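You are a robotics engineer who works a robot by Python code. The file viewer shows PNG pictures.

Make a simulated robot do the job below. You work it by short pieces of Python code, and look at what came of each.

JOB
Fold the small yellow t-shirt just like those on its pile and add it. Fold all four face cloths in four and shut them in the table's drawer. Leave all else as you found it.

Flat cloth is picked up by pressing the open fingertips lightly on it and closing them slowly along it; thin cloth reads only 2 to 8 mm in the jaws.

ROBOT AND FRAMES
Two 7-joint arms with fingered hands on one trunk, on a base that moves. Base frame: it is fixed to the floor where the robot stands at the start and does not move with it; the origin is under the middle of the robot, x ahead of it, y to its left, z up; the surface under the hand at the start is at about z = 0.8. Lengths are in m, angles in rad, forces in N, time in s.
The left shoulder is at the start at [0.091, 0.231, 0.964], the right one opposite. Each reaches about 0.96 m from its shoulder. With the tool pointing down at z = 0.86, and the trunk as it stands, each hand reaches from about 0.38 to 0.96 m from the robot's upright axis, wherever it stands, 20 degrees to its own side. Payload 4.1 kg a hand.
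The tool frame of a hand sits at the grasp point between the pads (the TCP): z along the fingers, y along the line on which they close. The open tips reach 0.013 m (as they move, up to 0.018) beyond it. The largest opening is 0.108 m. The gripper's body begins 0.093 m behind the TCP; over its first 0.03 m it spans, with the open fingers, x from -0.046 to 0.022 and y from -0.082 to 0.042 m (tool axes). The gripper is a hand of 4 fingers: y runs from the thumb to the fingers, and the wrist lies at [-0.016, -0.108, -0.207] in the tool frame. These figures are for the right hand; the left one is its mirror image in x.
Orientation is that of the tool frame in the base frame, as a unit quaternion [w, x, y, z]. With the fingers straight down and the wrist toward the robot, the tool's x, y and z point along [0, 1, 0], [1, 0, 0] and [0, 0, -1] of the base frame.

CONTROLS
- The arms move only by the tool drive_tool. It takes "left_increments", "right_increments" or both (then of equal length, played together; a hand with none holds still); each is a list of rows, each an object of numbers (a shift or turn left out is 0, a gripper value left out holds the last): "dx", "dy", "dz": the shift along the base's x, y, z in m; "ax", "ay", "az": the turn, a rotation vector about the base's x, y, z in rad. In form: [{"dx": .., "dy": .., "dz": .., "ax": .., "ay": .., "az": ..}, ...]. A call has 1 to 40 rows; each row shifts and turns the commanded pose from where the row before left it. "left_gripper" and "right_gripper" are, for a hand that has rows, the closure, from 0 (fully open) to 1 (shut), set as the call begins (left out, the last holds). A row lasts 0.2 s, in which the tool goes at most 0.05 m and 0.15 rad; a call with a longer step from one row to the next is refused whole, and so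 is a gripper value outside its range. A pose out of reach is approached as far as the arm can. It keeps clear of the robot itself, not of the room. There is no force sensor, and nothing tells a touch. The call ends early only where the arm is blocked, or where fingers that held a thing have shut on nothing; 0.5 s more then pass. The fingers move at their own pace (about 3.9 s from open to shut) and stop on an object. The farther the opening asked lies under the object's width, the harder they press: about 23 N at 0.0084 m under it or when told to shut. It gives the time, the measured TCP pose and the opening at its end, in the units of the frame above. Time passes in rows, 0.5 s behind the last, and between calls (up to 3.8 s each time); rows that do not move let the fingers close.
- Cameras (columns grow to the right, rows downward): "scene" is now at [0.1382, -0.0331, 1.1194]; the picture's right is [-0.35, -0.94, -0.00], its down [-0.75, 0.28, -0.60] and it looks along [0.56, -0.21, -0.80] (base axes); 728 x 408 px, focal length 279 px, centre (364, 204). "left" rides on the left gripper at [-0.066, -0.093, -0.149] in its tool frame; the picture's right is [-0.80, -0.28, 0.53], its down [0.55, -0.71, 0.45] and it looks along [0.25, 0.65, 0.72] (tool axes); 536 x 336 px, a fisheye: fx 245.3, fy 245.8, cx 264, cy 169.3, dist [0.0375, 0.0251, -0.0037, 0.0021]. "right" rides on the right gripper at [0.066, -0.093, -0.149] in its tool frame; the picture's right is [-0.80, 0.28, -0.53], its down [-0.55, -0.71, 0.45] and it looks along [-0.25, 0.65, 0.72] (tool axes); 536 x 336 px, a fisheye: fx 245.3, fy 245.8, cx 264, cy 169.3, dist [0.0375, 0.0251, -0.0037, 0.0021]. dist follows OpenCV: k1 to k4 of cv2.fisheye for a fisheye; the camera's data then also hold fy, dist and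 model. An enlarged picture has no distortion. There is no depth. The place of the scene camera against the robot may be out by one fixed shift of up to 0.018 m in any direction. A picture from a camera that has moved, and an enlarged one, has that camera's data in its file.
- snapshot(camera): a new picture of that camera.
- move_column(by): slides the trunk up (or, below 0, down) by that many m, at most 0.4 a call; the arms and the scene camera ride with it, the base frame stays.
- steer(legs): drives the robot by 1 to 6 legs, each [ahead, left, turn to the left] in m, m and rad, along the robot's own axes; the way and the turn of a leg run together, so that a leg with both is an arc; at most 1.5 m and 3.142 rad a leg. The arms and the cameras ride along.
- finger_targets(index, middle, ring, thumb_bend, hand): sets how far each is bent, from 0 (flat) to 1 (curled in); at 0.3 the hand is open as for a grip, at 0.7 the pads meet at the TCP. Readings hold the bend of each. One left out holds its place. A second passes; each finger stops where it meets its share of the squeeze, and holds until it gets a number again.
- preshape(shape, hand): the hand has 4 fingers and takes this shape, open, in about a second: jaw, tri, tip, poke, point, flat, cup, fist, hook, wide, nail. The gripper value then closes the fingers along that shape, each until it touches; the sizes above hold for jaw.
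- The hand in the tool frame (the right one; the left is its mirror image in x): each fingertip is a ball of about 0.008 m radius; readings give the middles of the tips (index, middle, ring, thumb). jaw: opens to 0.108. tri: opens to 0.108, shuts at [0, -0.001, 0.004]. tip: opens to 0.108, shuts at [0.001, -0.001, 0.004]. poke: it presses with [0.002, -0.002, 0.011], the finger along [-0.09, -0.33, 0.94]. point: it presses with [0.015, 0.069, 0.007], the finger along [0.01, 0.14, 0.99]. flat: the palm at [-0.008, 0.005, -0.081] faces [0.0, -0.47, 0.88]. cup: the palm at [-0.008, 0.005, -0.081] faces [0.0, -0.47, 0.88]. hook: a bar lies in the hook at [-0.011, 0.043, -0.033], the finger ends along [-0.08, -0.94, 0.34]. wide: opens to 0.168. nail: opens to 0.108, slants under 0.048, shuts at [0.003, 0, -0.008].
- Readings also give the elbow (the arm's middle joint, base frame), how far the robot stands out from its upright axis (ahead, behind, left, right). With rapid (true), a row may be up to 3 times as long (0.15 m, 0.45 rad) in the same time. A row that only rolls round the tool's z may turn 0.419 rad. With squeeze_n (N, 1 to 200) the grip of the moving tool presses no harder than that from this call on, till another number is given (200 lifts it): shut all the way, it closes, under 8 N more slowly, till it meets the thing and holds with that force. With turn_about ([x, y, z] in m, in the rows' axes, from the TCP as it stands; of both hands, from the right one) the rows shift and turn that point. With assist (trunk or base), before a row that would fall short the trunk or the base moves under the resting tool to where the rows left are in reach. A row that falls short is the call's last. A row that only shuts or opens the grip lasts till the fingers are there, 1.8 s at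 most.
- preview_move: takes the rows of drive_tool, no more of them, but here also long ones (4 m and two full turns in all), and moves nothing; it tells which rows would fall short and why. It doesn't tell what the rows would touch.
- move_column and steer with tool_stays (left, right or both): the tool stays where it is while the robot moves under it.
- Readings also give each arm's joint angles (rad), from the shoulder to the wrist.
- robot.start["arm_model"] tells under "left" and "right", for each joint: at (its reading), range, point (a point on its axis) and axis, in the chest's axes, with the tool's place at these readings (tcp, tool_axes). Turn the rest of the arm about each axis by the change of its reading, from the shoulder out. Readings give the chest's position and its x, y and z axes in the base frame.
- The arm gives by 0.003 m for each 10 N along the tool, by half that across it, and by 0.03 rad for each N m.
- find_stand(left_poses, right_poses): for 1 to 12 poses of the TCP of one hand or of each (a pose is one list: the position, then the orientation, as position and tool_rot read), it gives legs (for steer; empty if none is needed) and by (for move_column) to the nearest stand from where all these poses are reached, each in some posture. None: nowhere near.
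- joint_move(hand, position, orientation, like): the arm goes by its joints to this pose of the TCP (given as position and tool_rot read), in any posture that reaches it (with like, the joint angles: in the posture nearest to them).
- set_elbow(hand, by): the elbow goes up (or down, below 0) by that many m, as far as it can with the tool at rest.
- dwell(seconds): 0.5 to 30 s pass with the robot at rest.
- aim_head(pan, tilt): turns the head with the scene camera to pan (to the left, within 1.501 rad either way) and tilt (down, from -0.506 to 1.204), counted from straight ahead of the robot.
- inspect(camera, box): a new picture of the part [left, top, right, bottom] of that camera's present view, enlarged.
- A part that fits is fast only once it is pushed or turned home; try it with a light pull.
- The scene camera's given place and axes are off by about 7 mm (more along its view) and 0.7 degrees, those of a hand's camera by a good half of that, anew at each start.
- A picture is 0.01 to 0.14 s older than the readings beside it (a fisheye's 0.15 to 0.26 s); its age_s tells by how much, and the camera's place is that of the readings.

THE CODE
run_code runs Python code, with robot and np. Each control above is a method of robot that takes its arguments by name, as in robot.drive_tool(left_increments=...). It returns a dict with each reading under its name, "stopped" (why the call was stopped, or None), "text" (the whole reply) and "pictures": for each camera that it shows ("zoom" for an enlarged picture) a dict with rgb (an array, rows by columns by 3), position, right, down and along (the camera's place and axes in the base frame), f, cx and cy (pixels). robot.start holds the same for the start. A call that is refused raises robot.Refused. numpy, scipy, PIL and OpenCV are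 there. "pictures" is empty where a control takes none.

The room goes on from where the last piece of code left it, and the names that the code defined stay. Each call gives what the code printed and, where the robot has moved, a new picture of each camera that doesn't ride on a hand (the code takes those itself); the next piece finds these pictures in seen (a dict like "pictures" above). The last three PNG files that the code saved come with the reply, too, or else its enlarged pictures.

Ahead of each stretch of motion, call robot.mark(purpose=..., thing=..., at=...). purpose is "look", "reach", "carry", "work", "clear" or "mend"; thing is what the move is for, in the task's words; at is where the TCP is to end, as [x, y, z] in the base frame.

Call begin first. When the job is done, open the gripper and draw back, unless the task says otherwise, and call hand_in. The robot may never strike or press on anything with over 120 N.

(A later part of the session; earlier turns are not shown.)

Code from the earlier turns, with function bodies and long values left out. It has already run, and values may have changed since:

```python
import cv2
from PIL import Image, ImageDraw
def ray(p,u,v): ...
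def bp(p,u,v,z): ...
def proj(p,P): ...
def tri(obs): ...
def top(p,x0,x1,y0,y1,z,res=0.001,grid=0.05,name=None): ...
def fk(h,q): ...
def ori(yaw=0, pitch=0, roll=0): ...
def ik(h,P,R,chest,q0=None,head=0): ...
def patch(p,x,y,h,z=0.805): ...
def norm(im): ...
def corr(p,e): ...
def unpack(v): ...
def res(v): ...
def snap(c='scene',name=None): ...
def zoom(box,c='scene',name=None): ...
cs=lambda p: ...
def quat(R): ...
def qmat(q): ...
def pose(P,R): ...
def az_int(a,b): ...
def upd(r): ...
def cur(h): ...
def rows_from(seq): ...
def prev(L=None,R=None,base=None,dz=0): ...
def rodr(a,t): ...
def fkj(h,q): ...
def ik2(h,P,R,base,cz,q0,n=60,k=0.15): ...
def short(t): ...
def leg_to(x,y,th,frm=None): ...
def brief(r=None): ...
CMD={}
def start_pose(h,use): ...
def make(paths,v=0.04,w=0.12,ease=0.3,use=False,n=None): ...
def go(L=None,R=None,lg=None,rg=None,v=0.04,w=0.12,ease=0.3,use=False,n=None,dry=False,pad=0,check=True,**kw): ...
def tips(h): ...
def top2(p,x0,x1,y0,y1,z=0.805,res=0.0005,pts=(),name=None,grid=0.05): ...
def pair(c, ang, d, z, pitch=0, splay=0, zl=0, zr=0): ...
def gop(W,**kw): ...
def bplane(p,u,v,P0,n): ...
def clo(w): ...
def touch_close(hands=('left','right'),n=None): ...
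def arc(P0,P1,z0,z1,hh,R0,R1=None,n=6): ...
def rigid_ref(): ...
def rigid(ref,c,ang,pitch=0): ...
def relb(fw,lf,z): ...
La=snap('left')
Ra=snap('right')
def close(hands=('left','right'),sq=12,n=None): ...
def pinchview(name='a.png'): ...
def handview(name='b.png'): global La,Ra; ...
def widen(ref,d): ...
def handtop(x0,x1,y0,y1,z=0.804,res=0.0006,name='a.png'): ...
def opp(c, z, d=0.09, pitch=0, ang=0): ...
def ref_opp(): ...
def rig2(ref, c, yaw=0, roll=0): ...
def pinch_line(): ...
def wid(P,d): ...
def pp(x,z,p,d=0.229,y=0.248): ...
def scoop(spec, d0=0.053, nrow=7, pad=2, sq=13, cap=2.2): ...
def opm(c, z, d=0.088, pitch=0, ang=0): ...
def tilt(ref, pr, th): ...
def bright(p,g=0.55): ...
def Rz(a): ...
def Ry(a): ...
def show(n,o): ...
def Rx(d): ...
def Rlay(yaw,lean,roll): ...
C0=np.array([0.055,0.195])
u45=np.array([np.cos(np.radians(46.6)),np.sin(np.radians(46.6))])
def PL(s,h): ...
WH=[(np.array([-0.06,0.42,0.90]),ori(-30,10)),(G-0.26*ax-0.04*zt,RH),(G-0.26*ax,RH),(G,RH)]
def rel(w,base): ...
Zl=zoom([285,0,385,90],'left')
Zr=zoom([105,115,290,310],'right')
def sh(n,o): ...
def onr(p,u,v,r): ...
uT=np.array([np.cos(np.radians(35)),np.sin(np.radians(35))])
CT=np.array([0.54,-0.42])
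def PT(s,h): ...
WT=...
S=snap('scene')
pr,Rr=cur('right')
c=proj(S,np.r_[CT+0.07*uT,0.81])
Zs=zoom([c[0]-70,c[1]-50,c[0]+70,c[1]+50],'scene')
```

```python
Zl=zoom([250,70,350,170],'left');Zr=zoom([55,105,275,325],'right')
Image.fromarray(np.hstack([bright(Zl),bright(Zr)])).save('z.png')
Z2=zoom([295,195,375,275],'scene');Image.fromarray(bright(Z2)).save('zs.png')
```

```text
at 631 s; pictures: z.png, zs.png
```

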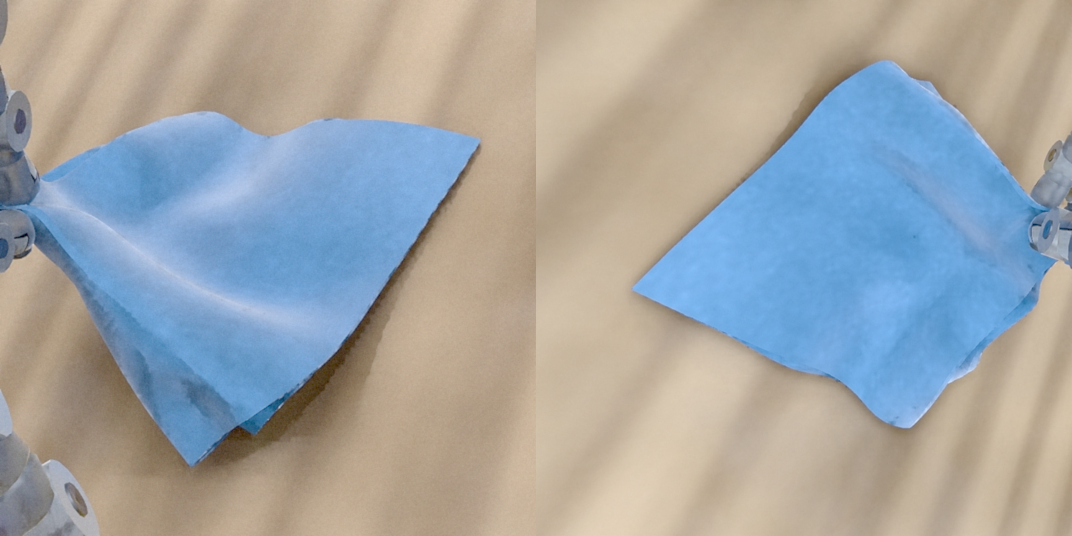

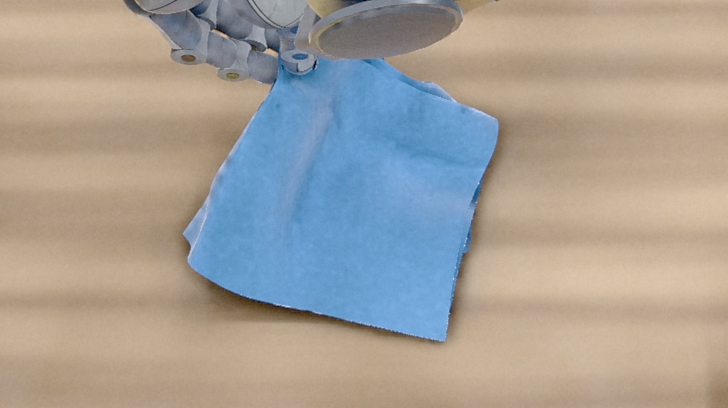

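```python
Zl1=zoom([305,80,350,125],'left');Zl2=zoom([275,115,325,165],'left');Zr1=zoom([60,205,130,275],'right');Zr2=zoom([120,255,210,325],'right')
Image.fromarray(np.vstack([np.hstack([bright(Zl1,0.45),bright(Zl2,0.45)]),np.hstack([bright(Zr1,0.45),bright(Zr2,0.45)])])).save('z.png')
Z3=zoom([325,235,370,268],'scene');Image.fromarray(bright(Z3,0.45)).save('zs.png')
sh('cornerA',[(Zl,479,138),(Zr,97,290),(Z2,446,341)])
```

```text
cornerA [ 0.538 -0.419  0.801] rel(hand yaw90 frame) [-0.044 -0.13  -0.081] 0.159 [array([1.3, 0.4]), array([-1. ,  3.2]), array([-2.3, -0.2])]
at 631 s; pictures: z.png, zs.png
```

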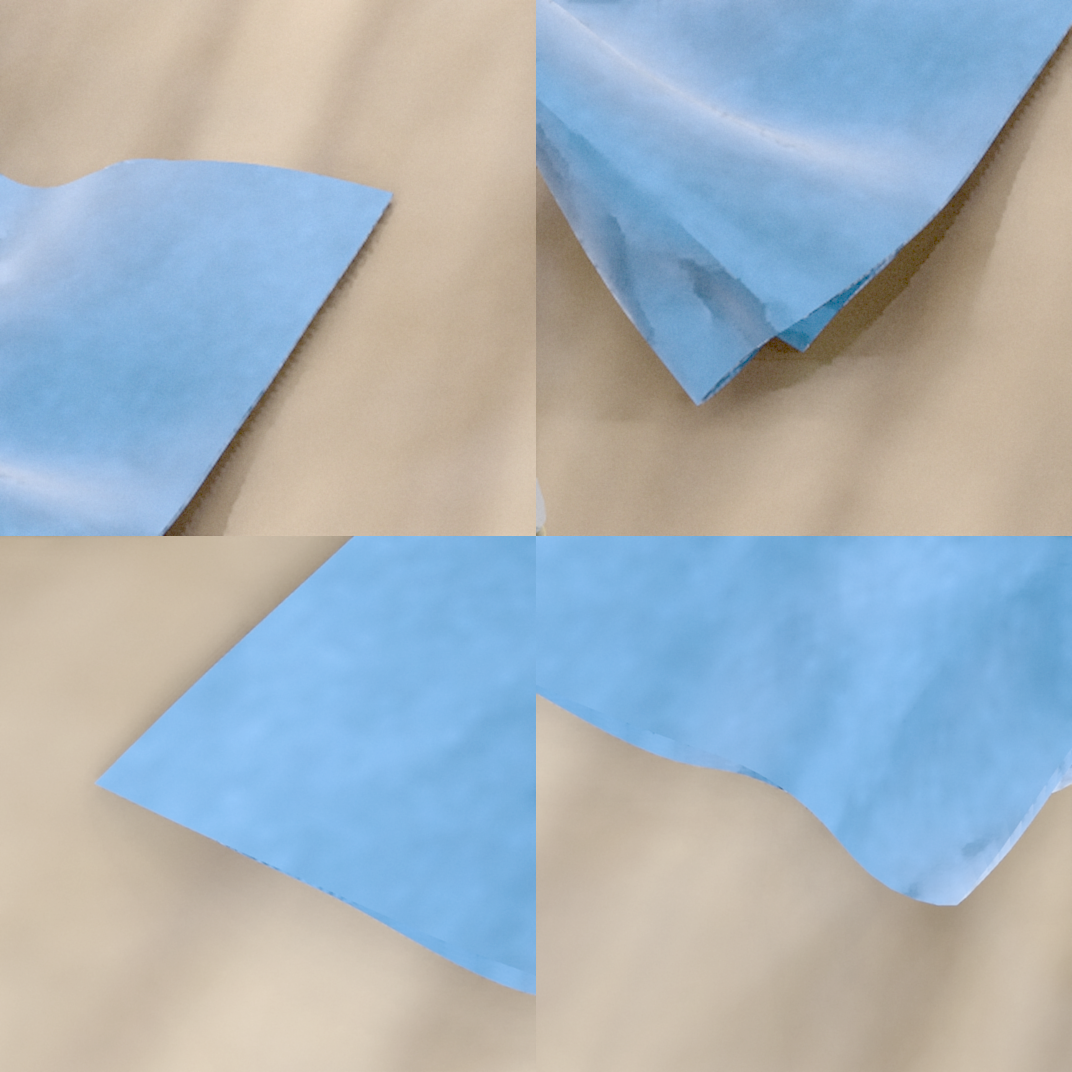

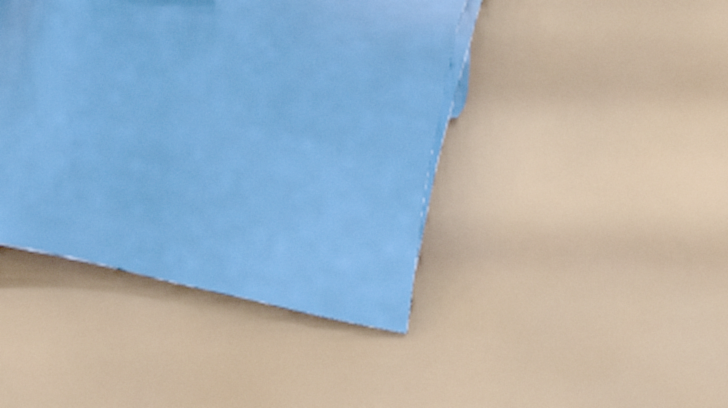

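```python
WT2=[(PT(0.19,0.075),Rlay(79,15,14)),(PT(0.245,0.06),Rlay(80,17,10))]
robot.mark(purpose='mend',thing='blue face cloth',at=[float(x) for x in WT2[-1][0]])
go(R=WT2,v=0.014,w=0.06,pad=2)
brief();handview('b.png');S=snap('scene')
pr,Rr=cur('right');cc=np.r_[CT+0.16*uT,0.81]
def zc(c,p,P,hw,hh=None):
    q=proj(p,P);hh=hh or hw;return zoom([q[0]-hw,q[1]-hh,q[0]+hw,q[1]+hh],c)
Zs=zc('scene',S,cc,60,34);Zl=zc('left',La,cc,55);Zr=zc('right',Ra,cc,125)
Image.fromarray(bright(Zs,0.6)).save('zs.png');Image.fromarray(np.hstack([bright(Zl),bright(Zr)])).save('z.png')
```

```text
t 633.6 stopped None base [0.0512, -0.4454, -0.009] chest z 1.2339
  left [ 0.4825 -0.1484  0.9298] ypr [-47.1   4.9  -0.1] w 0.0501 bend [0.52, 0.51, 0.52, 0.51] q [1.48, 1.72, -2.33, 2.35, -0.26, -0.15, 1.49]
  right [ 0.7409 -0.2799  0.8625] ypr [ 80.1 -17.3  -9.9] w 0.0003 bend [0.68, 0.68, 0.71, 0.73] q [1.45, 0.09, -1.52, 1.04, 1.43, -0.93, -0.2]
Traceback (most recent call last):
  File "code262", line 8, in <module>
    Zs=zc('scene',S,cc,60,34);Zl=zc('left',La,cc,55);Zr=zc('right',Ra,cc,125)
                                                        ~~^^^^^^^^^^^^^^^^^^^
  File "code262", line 7, in zc
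    q=proj(p,P);hh=hh or hw;return zoom([q[0]-hw,q[1]-hh,q[0]+hw,q[1]+hh],c)
                                   ~~~~^^^^^^^^^^^^^^^^^^^^^^^^^^^^^^^^^^^^^
  File "code8", line 7, in zoom
    p=corr(robot.inspect(camera=c,box=[int(b) for b in box])['pictures']['zoom'],ECAL[c])
           ~~~~~~~~~~~~~^^^^^^^^^^^^^^^^^^^^^^^^^^^^^^^^^^^^
Refused: 357 is not a number from 0 to 336
at 634 s; pictures: scene, b.png
```

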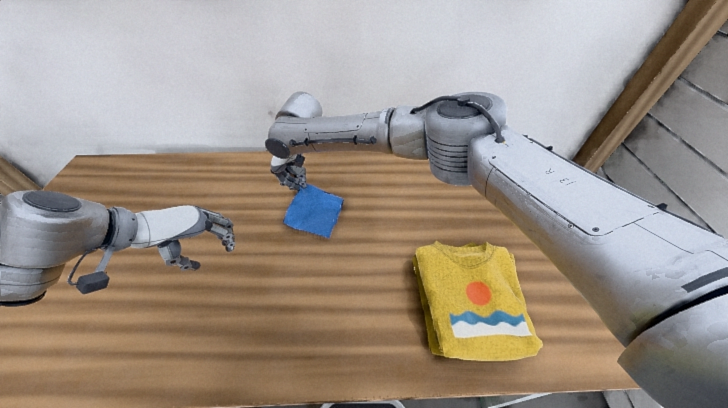

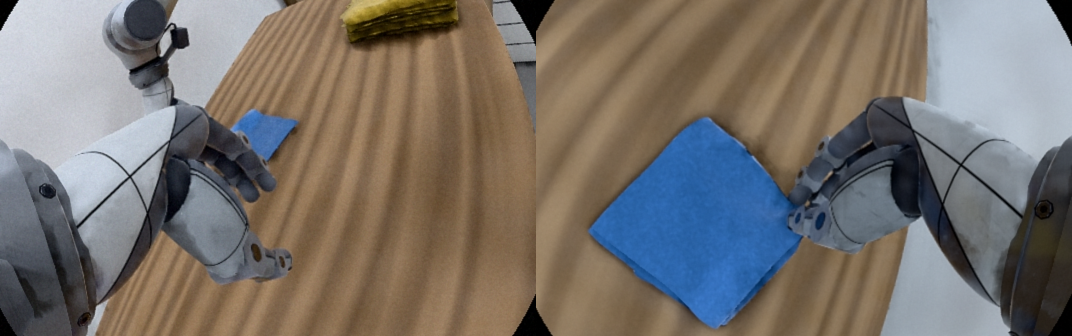

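```python
Zr=zoom([45,105,275,335],'right');Zr1=zoom([45,190,135,280],'right')
Image.fromarray(bright(Zs,0.6)).save('zs.png');Image.fromarray(np.hstack([bright(Zr),bright(Zr1)])).save('z.png');Image.fromarray(bright(zoom([225,95,310,180],'left'))).save('zl.png')
```

```text
at 634 s; pictures: zs.png, z.png, zl.png
```

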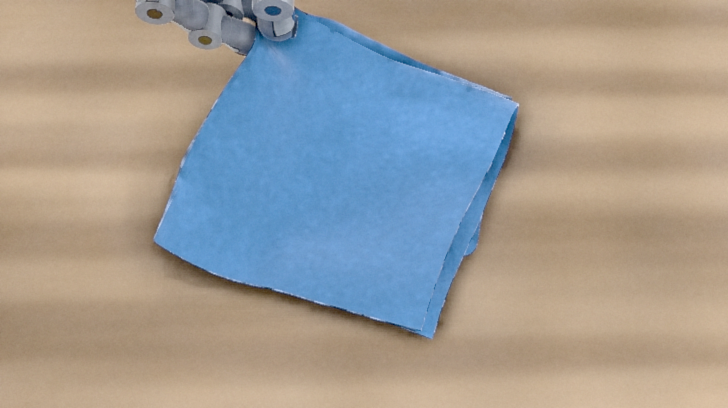

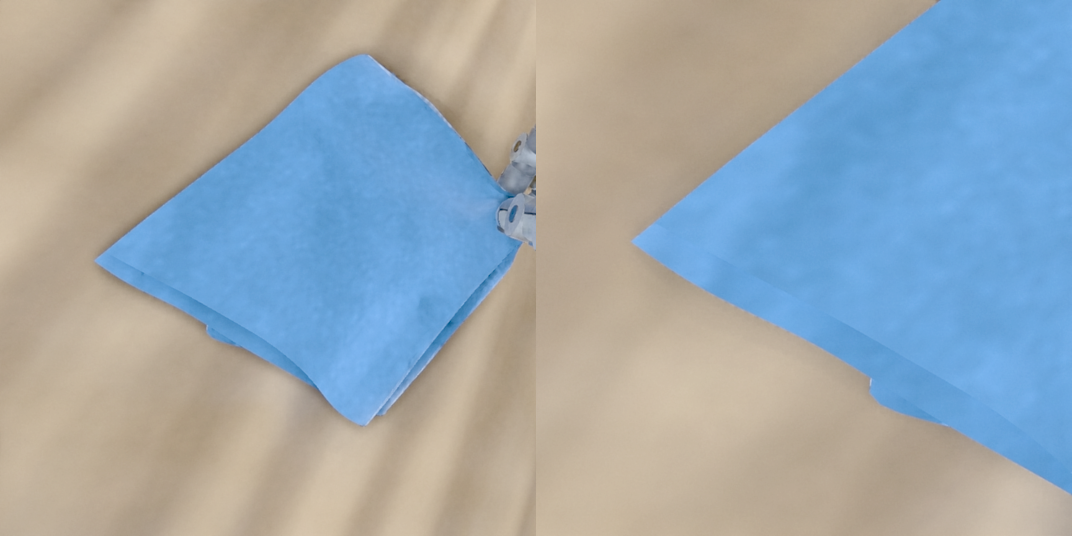

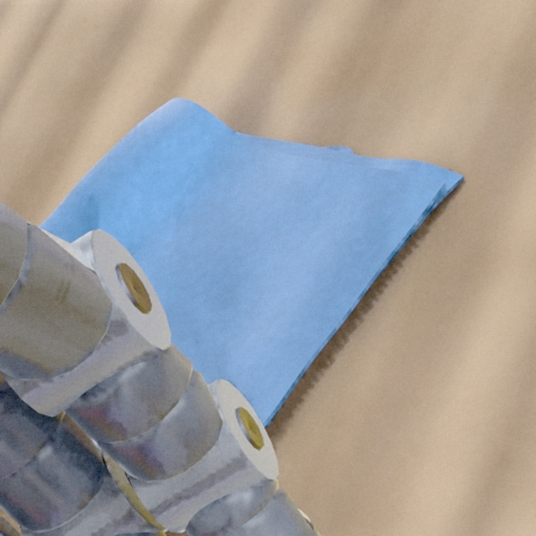

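```python
WU=[(PT(0.20,0.125),Rlay(80,10,22)),(PT(0.13,0.195),Rlay(80,2,37)),(np.array([0.55,-0.37,1.02]),Rlay(80,0,40))]
robot.mark(purpose='carry',thing='blue face cloth',at=[float(x) for x in WU[-1][0]])
go(R=WU,v=0.018,w=0.07,pad=3)
brief();handview('b.png');S=snap('scene')
pr,Rr=cur('right');cc=pr+[0,0,-0.1]
def zc(c,p,P,hw,hh=None):
    q=proj(p,P);hh=hh or hw;H,W=p['rgb'].shape[:2]
    return zoom([max(0,q[0]-hw),max(0,q[1]-hh),min(W,q[0]+hw),min(H,q[1]+hh)],c)
Zs=zc('scene',S,cc,60,45);Zl=zc('left',La,cc,70);Zr=zc('right',Ra,cc,115)
Image.fromarray(bright(Zs,0.6)).save('zs.png');Image.fromarray(np.hstack([bright(Zl),bright(Zr)])).save('z.png')
```

```text
t 638.3 stopped None base [0.0512, -0.4454, -0.009] chest z 1.233
  left [ 0.4824 -0.1484  0.93  ] ypr [-47.1   4.9  -0.1] w 0.0501 bend [0.52, 0.51, 0.52, 0.51] q [1.49, 1.72, -2.34, 2.35, -0.26, -0.14, 1.48]
  right [ 0.5491 -0.3707  1.0203] ypr [ 80.2  -0.  -39.8] w 0.0003 bend [0.68, 0.68, 0.71, 0.73] q [1.36, 0.59, -1.57, 2.4, 0.32, -1.34, 0.64]
at 639 s; pictures: scene, b.png, zs.png, z.png
```

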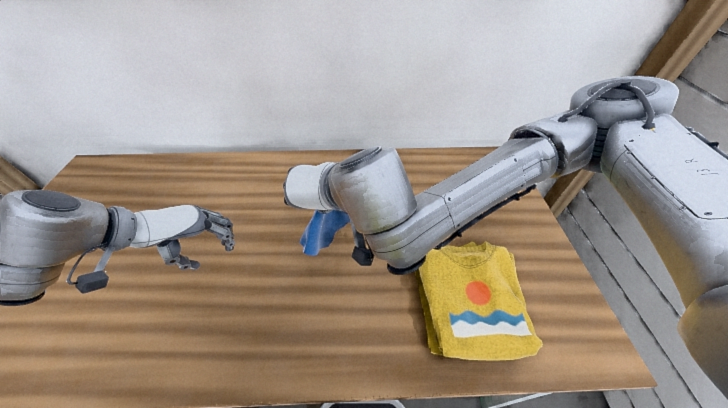

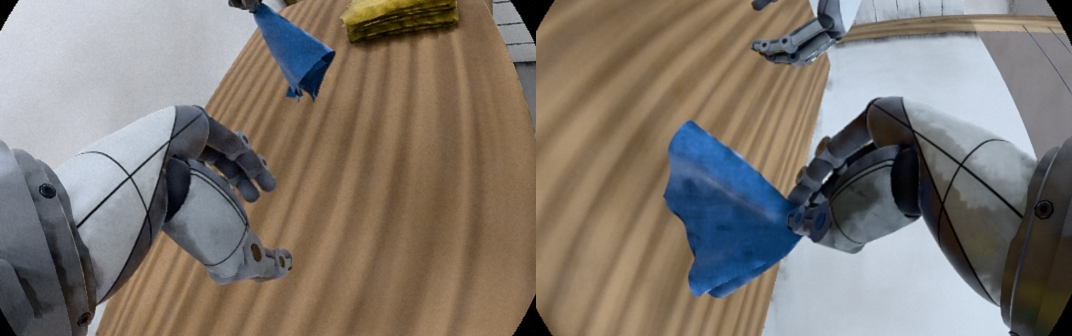

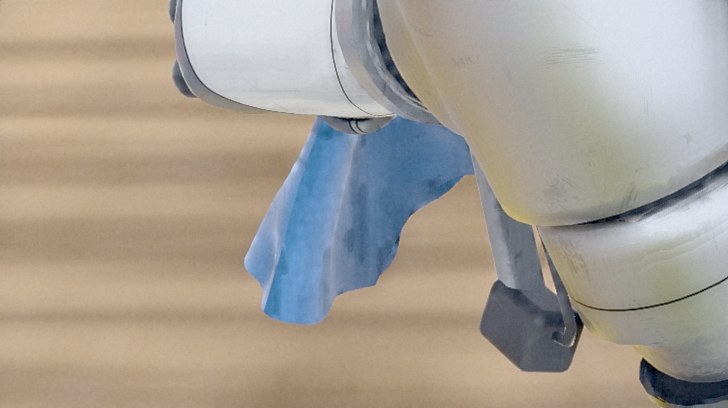

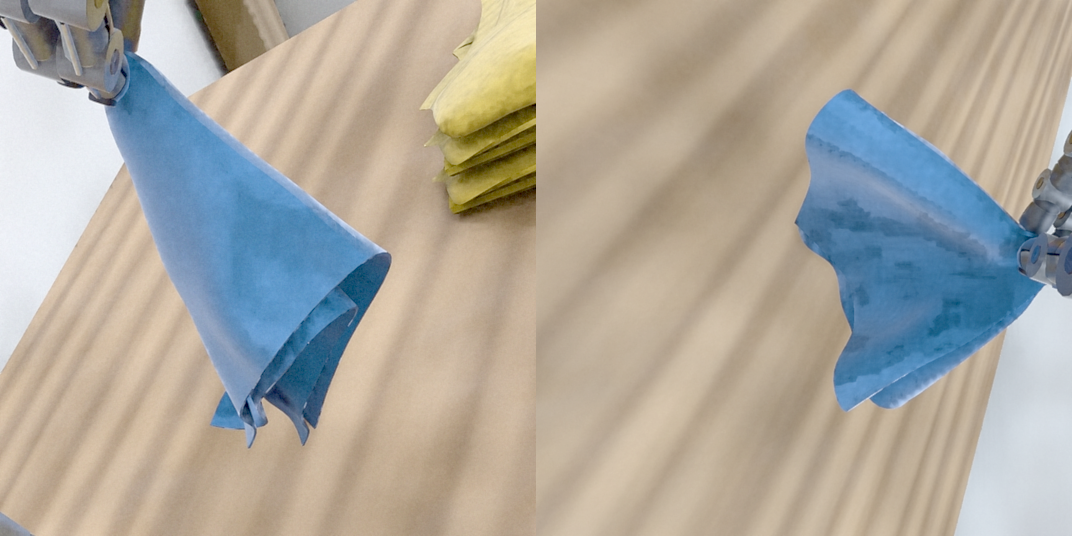

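```python
def PS(s,z): return np.r_[C0+s*u45,z]
WD=[(PS(-0.115,0.925),Rlay(84,0,40)),(PS(-0.06,0.895),Rlay(85,0,38)),(PS(0.0,0.875),Rlay(86,5,32)),(PS(0.06,0.835),Rlay(88,10,22)),(PS(0.11,0.78),Rlay(90,14,14)),(PS(0.165,0.728),Rlay(91.6,15,5))]
for b in [(-0.39,0.09,0.2),(-0.42,0.06,0.22),(-0.45,0.04,0.25)]:
    print(b,short(prev(R=WD,base=b)),'|',short(prev(L=WH[1:],base=b)))
robot.mark(purpose='look',thing='floor on the way to the drawer',at=[float(x) for x in cur('right')[0]])
r_=upd(robot.aim_head(pan=1.5,tilt=1.0))
```

```text
(-0.39, 0.09, 0.2) right hand would fall short: row 1, 2 (row 1: the arm would meet the robot's body; short by 0.087 m and 0.07 rad; another posture of the arm reaches the last pose; with assist the robot looks for a place from which the rows are in | every row is in reach
(-0.42, 0.06, 0.22) right hand would fall short: row 1 (row 1: the arm would meet the robot's body; short by 0.025 m and 0.017 rad; another posture of the arm reaches the last pose; with assist the robot looks for a place from which the rows are in r | every row is in reach
(-0.45, 0.04, 0.25) every row is in reach | every row is in reach
at 641 s; pictures: scene
```

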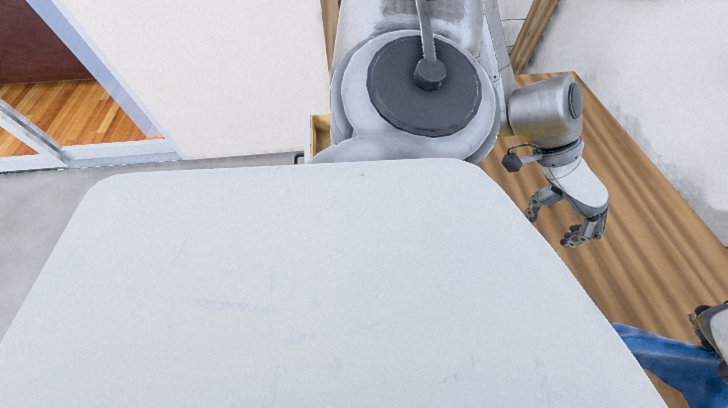

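```python
S=snap('scene');im=S['rgb'].copy()
for z,col in[(0.0,(255,0,0)),(0.5,(0,160,0)),(1.0,(0,0,255))]:
    for a in np.arange(0,360,15):
        q=proj(S,[-0.45+0.33*np.cos(np.radians(a)),0.04+0.33*np.sin(np.radians(a)),z]);cv2.circle(im,(int(q[0]),int(q[1])),3,col,-1)
Image.fromarray(im).save('s.png')
for u,v in[(0,172),(180,162),(290,152),(10,300)]:
    d=ray(S,u,v);o=np.array(S['position']);print((o-d*o[2]/d[2]).round(2))
```

```text
[-2.1   0.93  0.  ]
[-0.98  0.93  0.  ]
[-0.27  0.96  0.  ]
[-1.57  0.09  0.  ]
at 641 s; pictures: s.png
```

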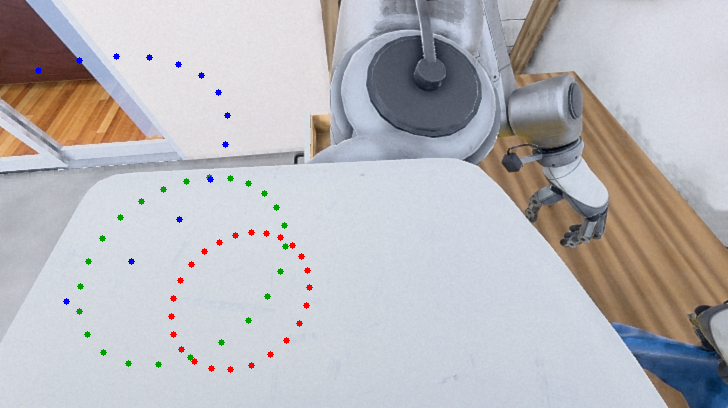

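```python
B2=(-0.45,0.04,0.25)
robot.mark(purpose='carry',thing='blue face cloth',at=[0.013,0.24,1.02])
upd(robot.aim_head(pan=0.1,tilt=0.95))
upd(robot.steer(legs=[leg_to(*B2)]));CMD.clear();brief();handview('b.png')
```

```text
t 647.7 stopped None base [-0.448, 0.0412, 0.254] chest z 1.233
  left [-0.1122  0.4365  0.9299] ypr [-31.9   4.9  -0.1] w 0.0501 bend [0.52, 0.51, 0.52, 0.51] q [1.49, 1.72, -2.34, 2.35, -0.26, -0.14, 1.48]
  right [0.0109 0.2397 1.0201] ypr [ 95.3   0.  -39.8] w 0.0003 bend [0.68, 0.68, 0.71, 0.73] q [1.36, 0.59, -1.57, 2.4, 0.32, -1.34, 0.64]
at 649 s; pictures: scene, b.png
```

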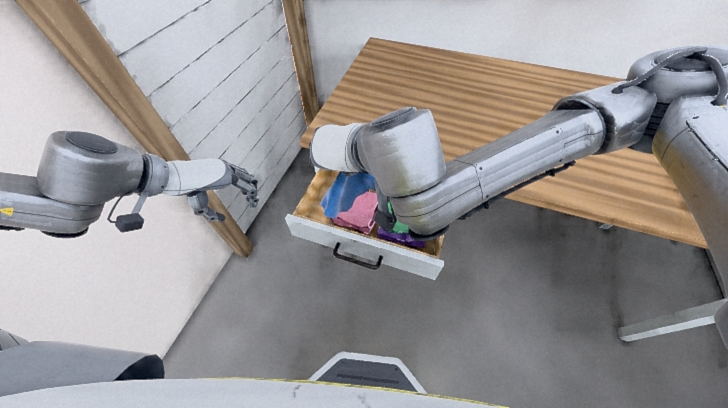

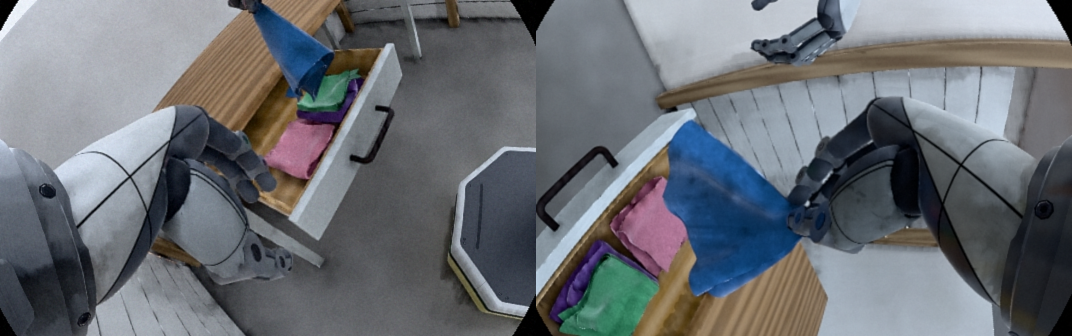

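```python
S=snap('scene');Zl=zoom([245,30,415,245],'left');Zr=zoom([0,100,230,336],'right');Zs=zoom([275,150,455,290],'scene')
Image.fromarray(np.hstack([bright(Zl,0.7),bright(Zr,0.7)])).save('z.png');Image.fromarray(bright(Zs,0.7)).save('zs.png')
```

```text
at 649 s; pictures: z.png, zs.png
```

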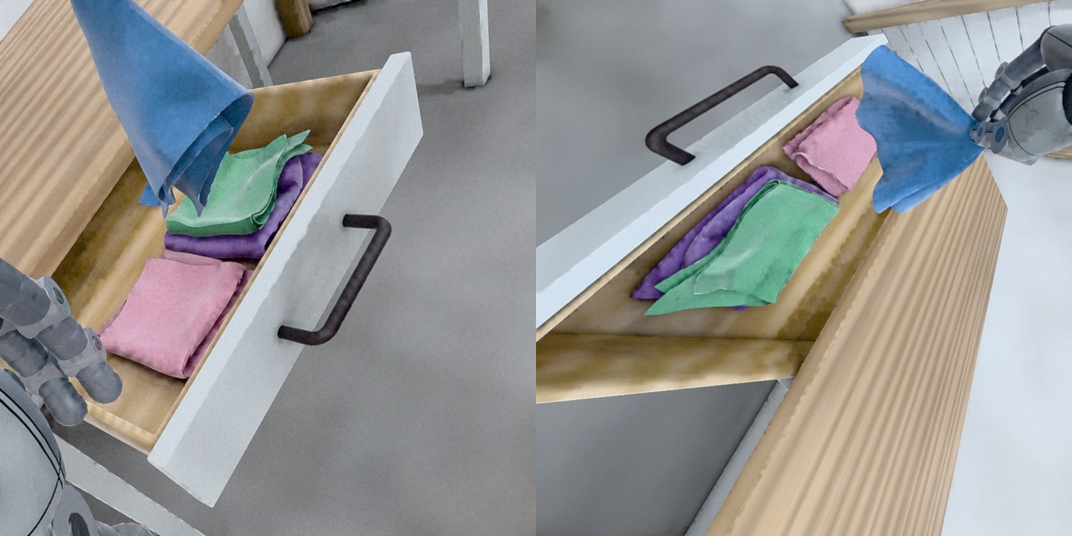

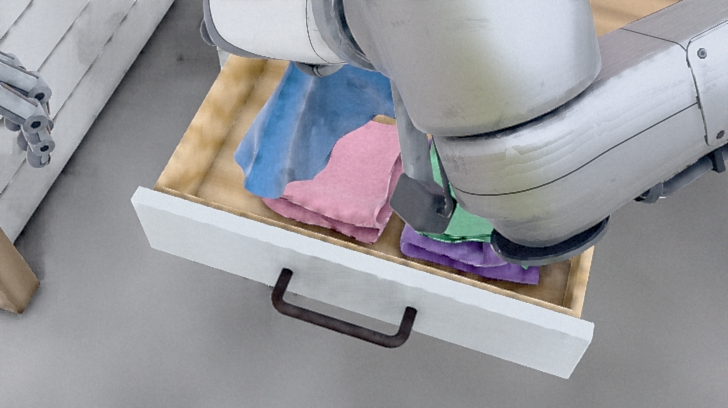

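```python
def T(n,o):
    X,e=tri(o);print(n,X.round(4),e);return X
T('panel left inner top',[(Zl,148,458),(Zs,138,186)])
T('panel right outer top',[(Zl,410,52),(Zs,590,341)])
T('panel right inner top',[(Zl,390,55),(Zs,594,323)])
T('handle left foot',[(Zl,280,331),(Zs,287,270),(Zr,260,87)])
T('handle right foot',[(Zl,345,220),(Zs,412,309),(Zr,156,160)])
T('pink near right',[(Zl,253,270),(Zs,372,243),(Zr,247,148)])
T('pink far right',[(Zl,163,251),(Zr,303,198)])
T('pink near left',[(Zl,186,377),(Zs,262,200)])
T('purple near left',[(Zl,260,256),(Zs,402,250)])
T('green near left',[(Zl,262,226),(Zr,234,180)])
T('green far left',[(Zl,167,222),(Zr,302,205)])
for u,v in[(98,345),(186,377),(253,270),(163,251)]:
    d=ray(Zl,u,v);o=np.array(Zl['position']);print((o+d*(0.70-o[2])/d[2]).round(3))
```

```text
panel left inner top [-0.0041  0.4163  0.7658] [array([1. , 0.3]), array([-0.1, -0.9])]
panel right outer top [-0.0075 -0.0099  0.7637] [array([1.2, 0. ]), array([ 0.1, -1.1])]
panel right inner top [ 0.0094 -0.01    0.7639] [array([1.1, 0. ]), array([ 0.1, -1. ])]
handle left foot [-0.0156  0.2652  0.7213] [array([1., 0.]), array([-1.6, -1.9]), array([-1.5,  0.6])]
handle right foot [-0.0125  0.1442  0.7203] [array([0.6, 0.4]), array([-2.6, -1.7]), array([-3.5,  2.3])]
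pink near right [0.0482 0.2029 0.7082] [array([5.1, 0.9]), array([-0.9, -3.9]), array([0.4, 0.9])]
pink far right [0.1865 0.1945 0.7023] [array([-0.2, -0.1]), array([-0.2, -0. ])]
pink near left [0.0602 0.3259 0.6962] [array([1.6, 0.4]), array([-0. , -1.5])]
purple near left [0.0621 0.1748 0.6919] [array([5.6, 1.1]), array([ 0.2, -5.7])]
green near left [0.059  0.1647 0.7275] [array([-0.5, -0.1]), array([-0.5, -0.1])]
green far left [0.1656 0.181  0.7391] [array([0.5, 0.1]), array([0.4, 0.1])]
[0.19  0.331 0.7  ]
[0.059 0.327 0.7  ]
[0.06  0.198 0.7  ]
[0.189 0.193 0.7  ]
at 649 s; pictures: none, as the robot has not moved
```

```python
pr,Rr=cur('right')
Zl=zoom([265,40,345,120],'left');Image.fromarray(bright(Zl,0.6)).save('z.png')
for n,u,v,r in [('C',286.5,96,0.168),('D',296,101.5,0.17),('B',311,101,0.175),('A',314.5,97,0.175)]:
    o=np.array(La['position']);d=ray(La,u,v);b=(o-pr)@d;c=(o-pr)@(o-pr)-r*r;q=b*b-c
    print(n,[(o+t*d-pr).round(3) for t in(-b+np.sqrt(max(q,0)),)],q)
for roll in(40,32,25,18):
    W=[(np.array([-0.045,0.15,0.985]),Rlay(92,0,(roll+40)/2)),(np.array([-0.075,0.075,0.935]),Rlay(90,0,roll)),(np.array([-0.06,0.075,0.90]),Rlay(88,0,roll)),(PS(-0.06,0.888),Rlay(87,0,30))]
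    print(roll);go(R=W,v=0.016,dry=True)
```

```text
C [array([ 0.048,  0.018, -0.16 ])] 0.012331044232002292
D [array([ 0.028,  0.023, -0.166])] 0.010478968283123266
B [array([ 0.008,  0.012, -0.174])] 0.010446958156593397
A [array([ 0.007,  0.002, -0.175])] 0.011068587967725987
40
26 rows: right hand would fall short: row 8, 9, 10, 11, 12, 13, 14 (row 8: joint 3, 4 at its end (1 is at the shoulder); short by 0.014 m and 0.0 rad; another posture of the arm reaches the last pose; with assist the robot looks for a plac
32
26 rows: right hand would fall short: row 8, 9, 10, 11, 12, 13, 14 (row 8: joint 3, 4 at its end (1 is at the shoulder); short by 0.007 m and 0.0 rad; another posture of the arm reaches the last pose; with assist the robot looks for a plac
25
26 rows: right hand would fall short: row 9, 10, 11, 12, 13, 14 (row 9: joint 3, 4 at its end (1 is at the shoulder); short by 0.013 m and 0.017 rad; another posture of the arm reaches the last pose; with assist the robot looks for a place
18
26 rows: right hand would fall short: row 10, 11, 12, 13 (row 10: joint 3, 4 at its end (1 is at the shoulder); short by 0.017 m and 0.035 rad; another posture of the arm reaches the last pose; with assist the robot looks for a place from
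at 649 s; pictures: scene, z.png
```

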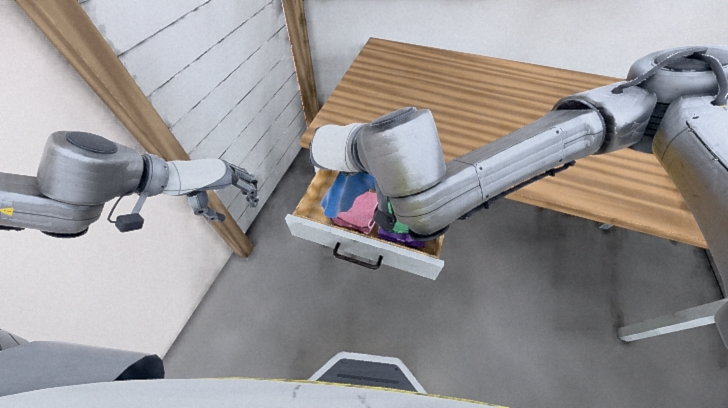

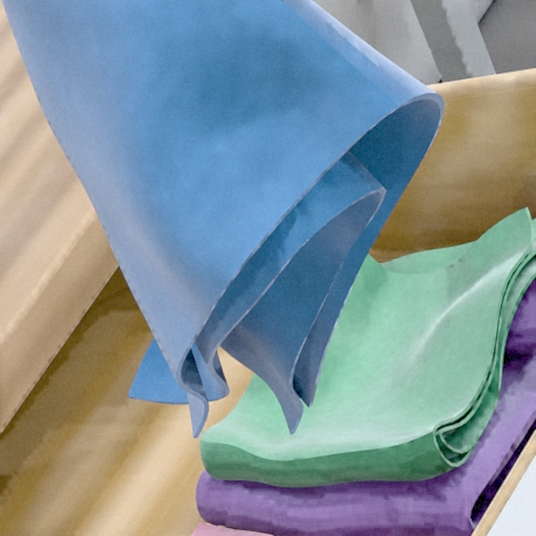

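```python
for y0,roll,yaw in[(0.11,32,90),(0.12,32,90),(0.11,28,95),(0.12,30,84),(0.13,32,90)]:
    W=[(np.array([-0.045,0.17,0.985]),Rlay(93,0,(roll+40)/2)),(np.array([-0.07,y0,0.935]),Rlay(yaw,0,roll)),(np.array([-0.064,y0,0.90]),Rlay(yaw,0,roll)),(np.array([0.014,0.155,0.888]),Rlay(87,0,30))]
    print(y0,roll,yaw);go(R=W,v=0.016,dry=True)
```

```text
0.11 32 90
22 rows: right hand would fall short: row 8, 9, 10, 11, 12 (row 8: joint 3, 4 at its end (1 is at the shoulder); short by 0.004 m and 0.0 rad; another posture of the arm reaches the last pose; with assist the robot looks for a place from w
0.12 32 90
22 rows: right hand would fall short: row 9, 10, 11 (row 9: joint 3, 4 at its end (1 is at the shoulder); short by 0.016 m and 0.017 rad; another posture of the arm reaches the last pose; with assist the robot looks for a place from which 
0.11 28 95
22 rows: right hand would fall short: row 9, 10, 11 (row 9: joint 3, 4 at its end (1 is at the shoulder); short by 0.014 m and 0.017 rad; another posture of the arm reaches the last pose; with assist the robot looks for a place from which 
0.12 30 84
22 rows: right hand would fall short: row 9, 10, 11, 12 (row 9: joint 3, 4 at its end (1 is at the shoulder); short by 0.014 m and 0.035 rad; another posture of the arm reaches the last pose; with assist the robot looks for a place from wh
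0.13 32 90
21 rows: right hand would fall short: row 9, 10, 11 (row 9: joint 3, 4 at its end (1 is at the shoulder); short by 0.018 m and 0.017 rad; another posture of the arm reaches the last pose; with assist the robot looks for a place from which
at 649 s; pictures: scene
```

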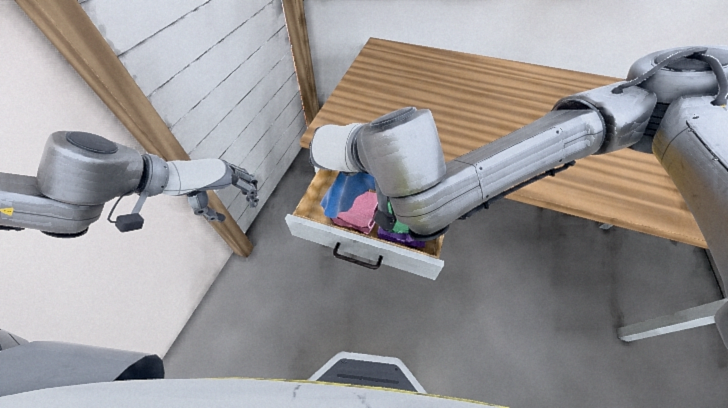

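```python
WD=[(np.array([-0.072,0.10,0.94]),Rlay(88,0,38)),(np.array([-0.064,0.10,0.90]),Rlay(87,0,37)),(PS(-0.06,0.888),Rlay(87,0,34)),(PS(0.0,0.872),Rlay(87,5,30)),(PS(0.06,0.832),Rlay(88,10,22)),(PS(0.11,0.78),Rlay(90,14,14)),(PS(0.17,0.728),Rlay(91.6,15,5)),(PS(0.18,0.86),Rlay(91.6,5,5))]
for b in [(-0.49,0.03,0.254),(-0.505,0.02,0.254),(-0.52,0.02,0.254)]:
    print(b,short(prev(R=WD,base=b)),'|',short(prev(L=WH[1:],base=b)))
```

```text
(-0.49, 0.03, 0.254) right hand would fall short: row 1, 7 (row 1: joint 3, 4 at its end (1 is at the shoulder); short by 0.03 m and 0.017 rad; another posture of the arm reaches the last pose; with assist the robot looks for a place from which the ro | every row is in reach
(-0.505, 0.02, 0.254) right hand would fall short: row 7, 8 (row 7: the arm is stretched; short by 0.019 m and 0.035 rad; another posture of the arm reaches the last pose; with assist the robot looks for a place from which the rows are in reach) | every row is in reach
(-0.52, 0.02, 0.254) right hand would fall short: row 7, 8 (row 7: the arm is stretched; short by 0.027 m and 0.052 rad; another posture of the arm reaches the last pose; with assist the robot looks for a place from which the rows are in reach) | every row is in reach
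at 649 s; pictures: scene
```

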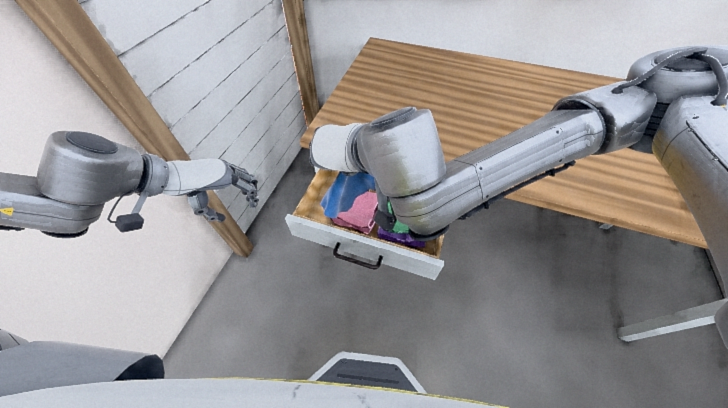

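```python
def WDf(r0,lean): return [(np.array([-0.07,0.10,0.94]),Rlay(88,0,r0)),(np.array([-0.064,0.10,0.90]),Rlay(87,0,r0)),(PS(-0.06,0.888),Rlay(87,0,r0)),(PS(0.0,0.872),Rlay(87,4,r0-2)),(PS(0.06,0.832),Rlay(88,8,20)),(PS(0.11,0.78),Rlay(90,lean,14)),(PS(0.172,0.728),Rlay(91.6,lean,8)),(PS(0.18,0.86),Rlay(91.6,5,8))]
for b in [(-0.475,0.035,0.254),(-0.49,0.03,0.254),(-0.50,0.03,0.254),(-0.49,-0.03,0.4),(-0.46,-0.08,0.5)]:
    for r0,lean in[(30,12),(24,8)]:
        print(b,r0,lean,short(prev(R=WDf(r0,lean),base=b))[:110])
```

```text
(-0.475, 0.035, 0.254) 30 12 right hand would fall short: row 1 (row 1: joint 3, 4 at its end (1 is at the shoulder); short by 0.032 m and 
(-0.475, 0.035, 0.254) 24 8 right hand would fall short: row 1 (row 1: joint 3, 4 at its end (1 is at the shoulder); short by 0.006 m and 
(-0.49, 0.03, 0.254) 30 12 right hand would fall short: row 7 (row 7: joint 3 at its end (1 is at the shoulder); short by 0.004 m and 0.0
(-0.49, 0.03, 0.254) 24 8 every row is in reach
(-0.5, 0.03, 0.254) 30 12 right hand would fall short: row 7 (row 7: joint 3 at its end (1 is at the shoulder); short by 0.01 m and 0.01
(-0.5, 0.03, 0.254) 24 8 every row is in reach
(-0.49, -0.03, 0.4) 30 12 every row is in reach
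(-0.49, -0.03, 0.4) 24 8 every row is in reach
(-0.46, -0.08, 0.5) 30 12 every row is in reach
(-0.46, -0.08, 0.5) 24 8 every row is in reach
at 649 s; pictures: scene
```

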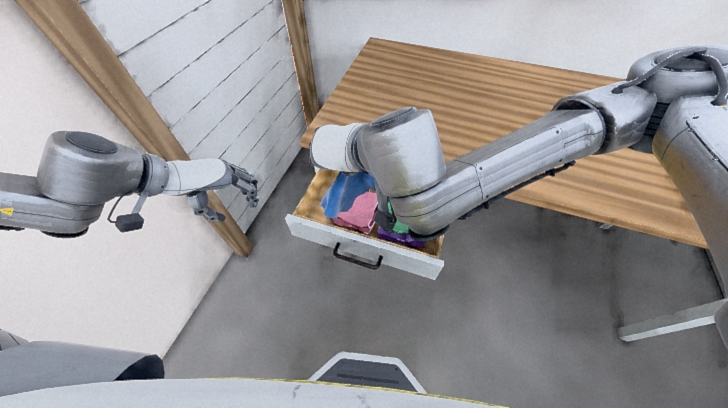

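```python
B3=(-0.49,-0.03,0.39)
t1=short(prev(R=WDf(33,15),base=B3));t2=short(prev(L=WH[1:],base=B3));print(t1,'|',t2)
if 'every' in t1 and 'every' in t2:
    robot.mark(purpose='carry',thing='blue face cloth',at=[-0.064,0.10,0.90])
    upd(robot.steer(legs=[leg_to(*B3)]));CMD.clear();brief()
```

```text
right hand would fall short: row 7 (row 7: the arm is stretched; short by 0.008 m and 0.017 rad; another posture of the arm reaches the last pose; with assist the robot looks for a place from which the rows are in reach) | every row is in reach
at 649 s; pictures: scene
```

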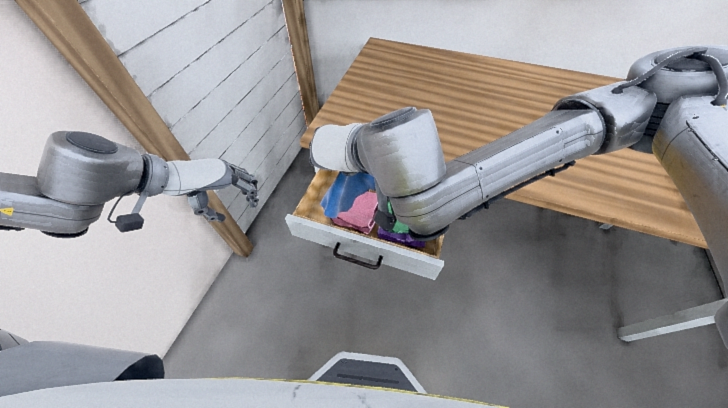

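```python
ok=None
for b in [(-0.48,-0.04,0.43),(-0.475,-0.06,0.47),(-0.46,-0.08,0.5)]:
    t1=short(prev(R=WDf(32,15),base=b));t2=short(prev(L=WH[1:],base=b));print(b,t1[:120],'|',t2[:120])
    if 'every' in t1 and 'every' in t2: ok=b;break
if ok:
    robot.mark(purpose='carry',thing='blue face cloth',at=[-0.064,0.10,0.90])
    upd(robot.steer(legs=[leg_to(*ok)]));CMD.clear();brief();handview('b.png')
```

```text
(-0.48, -0.04, 0.43) every row is in reach | every row is in reach
t 650.7 stopped None base [-0.48, -0.0357, 0.421] chest z 1.233
  left [-0.2182  0.4082  0.9297] ypr [-22.1   4.8  -0.2] w 0.0501 bend [0.52, 0.51, 0.52, 0.51] q [1.49, 1.72, -2.34, 2.35, -0.26, -0.14, 1.48]
  right [-0.0633  0.2354  1.0196] ypr [105.2   0.  -39.8] w 0.0003 bend [0.68, 0.68, 0.71, 0.73] q [1.36, 0.59, -1.57, 2.39, 0.32, -1.33, 0.64]
at 652 s; pictures: scene, b.png
```

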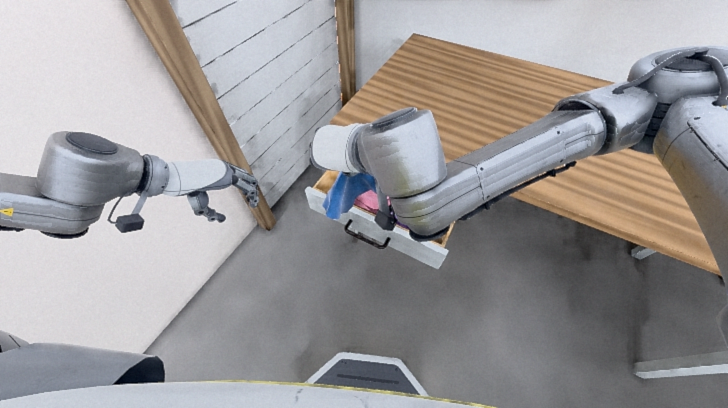

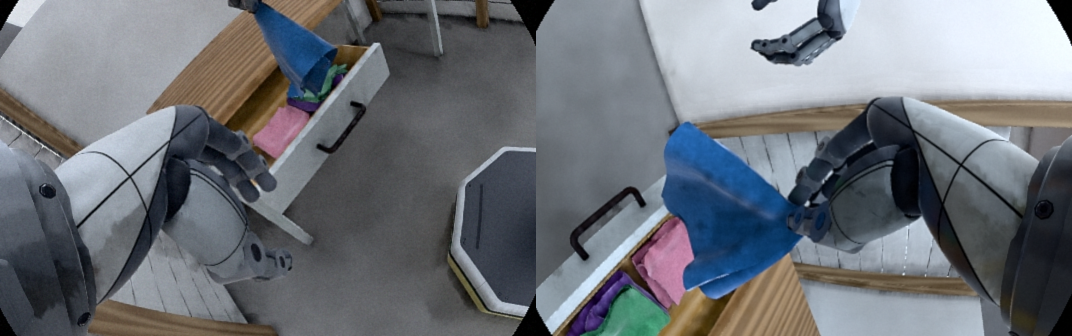

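```python
W=[(np.array([-0.072,0.15,0.985]),Rlay(95,0,36)),(np.array([-0.072,0.10,0.935]),Rlay(88,0,32)),(np.array([-0.062,0.098,0.898]),Rlay(87,0,32)),(PS(-0.06,0.886),Rlay(87,0,32)),(PS(0.0,0.868),Rlay(87,4,29)),(PS(0.045,0.84),Rlay(88,8,22))]
robot.mark(purpose='carry',thing='blue face cloth',at=[float(x) for x in W[-1][0]])
go(R=W,v=0.015,w=0.06,pad=2);brief();handview('b.png');S=snap('scene')
pr,Rr=cur('right');cc=np.array([0.04,0.18,0.78])
Zl=zc('left',La,cc,65);Zr=zc('right',Ra,cc,130);Zs=zc('scene',S,cc,80,45)
Image.fromarray(bright(Zs,0.7)).save('zs.png');Image.fromarray(np.hstack([bright(Zl,0.7),bright(Zr,0.7)])).save('z.png')
```

```text
t 660.4 stopped None base [-0.4799, -0.0356, 0.421] chest z 1.2328
  left [-0.2187  0.408   0.93  ] ypr [-22.1   4.9  -0.1] w 0.0501 bend [0.52, 0.51, 0.52, 0.51] q [1.49, 1.72, -2.34, 2.35, -0.26, -0.14, 1.48]
  right [0.0856 0.2272 0.8403] ypr [ 87.9  -7.9 -22. ] w 0.0003 bend [0.68, 0.68, 0.71, 0.73] q [0.6, 0.21, -0.78, 1.77, 0.32, -1.42, -0.21]
at 660 s; pictures: scene, b.png, zs.png, z.png
```

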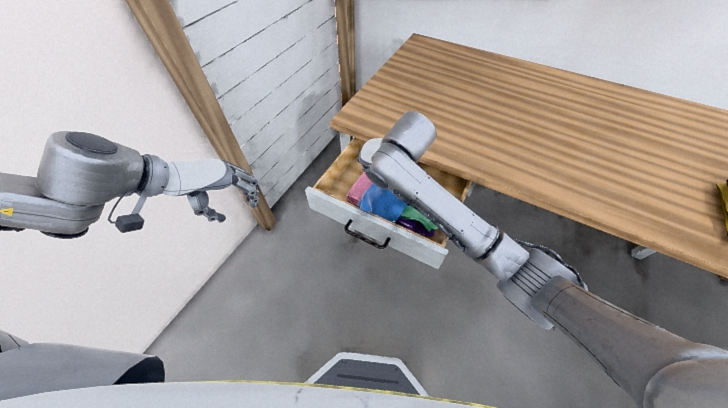

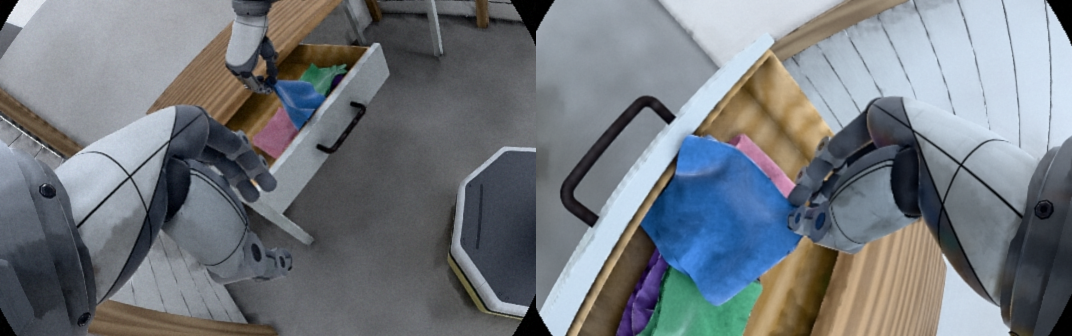

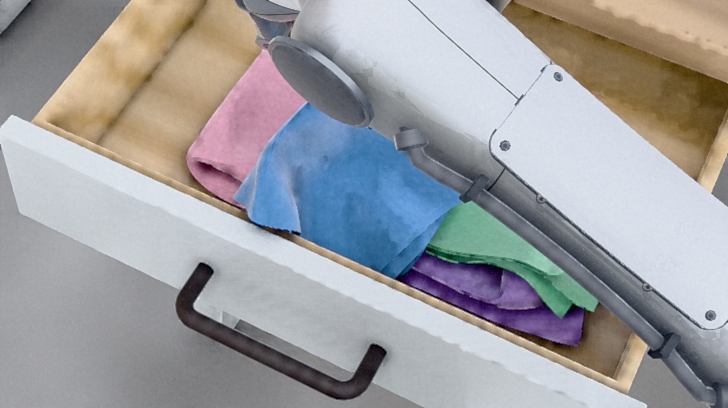

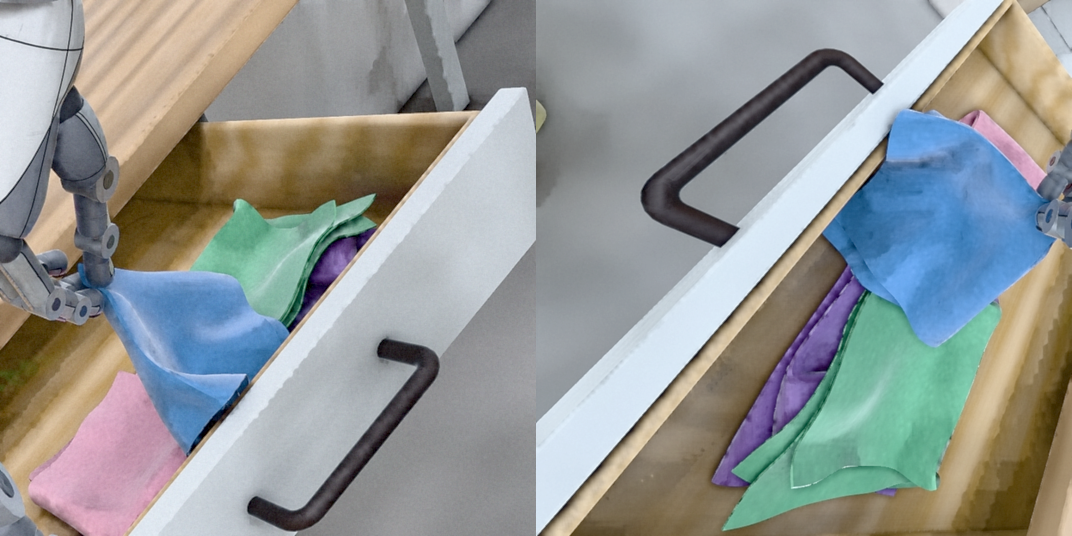

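```python
W=[(PS(0.10,0.805),Rlay(90,12,15)),(PS(0.15,0.765),Rlay(91.6,14,10))]
robot.mark(purpose='carry',thing='blue face cloth',at=[float(x) for x in W[-1][0]])
go(R=W,v=0.012,w=0.06,pad=2);brief();handview('b.png');S=snap('scene')
pr,Rr=cur('right');cc=np.array([0.11,0.25,0.72])
Zl=zc('left',La,cc,50);Zr=zc('right',Ra,cc,130);Zs=zc('scene',S,cc,60,34)
Image.fromarray(bright(Zs,0.7)).save('zs.png');Image.fromarray(np.hstack([bright(Zl,0.7),bright(Zr,0.7)])).save('z.png')
```

```text
t 663.9 stopped None base [-0.4799, -0.0356, 0.421] chest z 1.2331
  left [-0.2187  0.4079  0.9299] ypr [-22.1   4.9  -0.1] w 0.0501 bend [0.52, 0.51, 0.52, 0.51] q [1.49, 1.72, -2.34, 2.35, -0.26, -0.14, 1.48]
  right [0.1578 0.304  0.7653] ypr [ 91.4 -14.  -10.4] w 0.0003 bend [0.68, 0.68, 0.71, 0.73] q [0.95, 0.08, -0.86, 0.98, 0.74, -1.12, -0.37]
at 664 s; pictures: scene, b.png, zs.png, z.png
```

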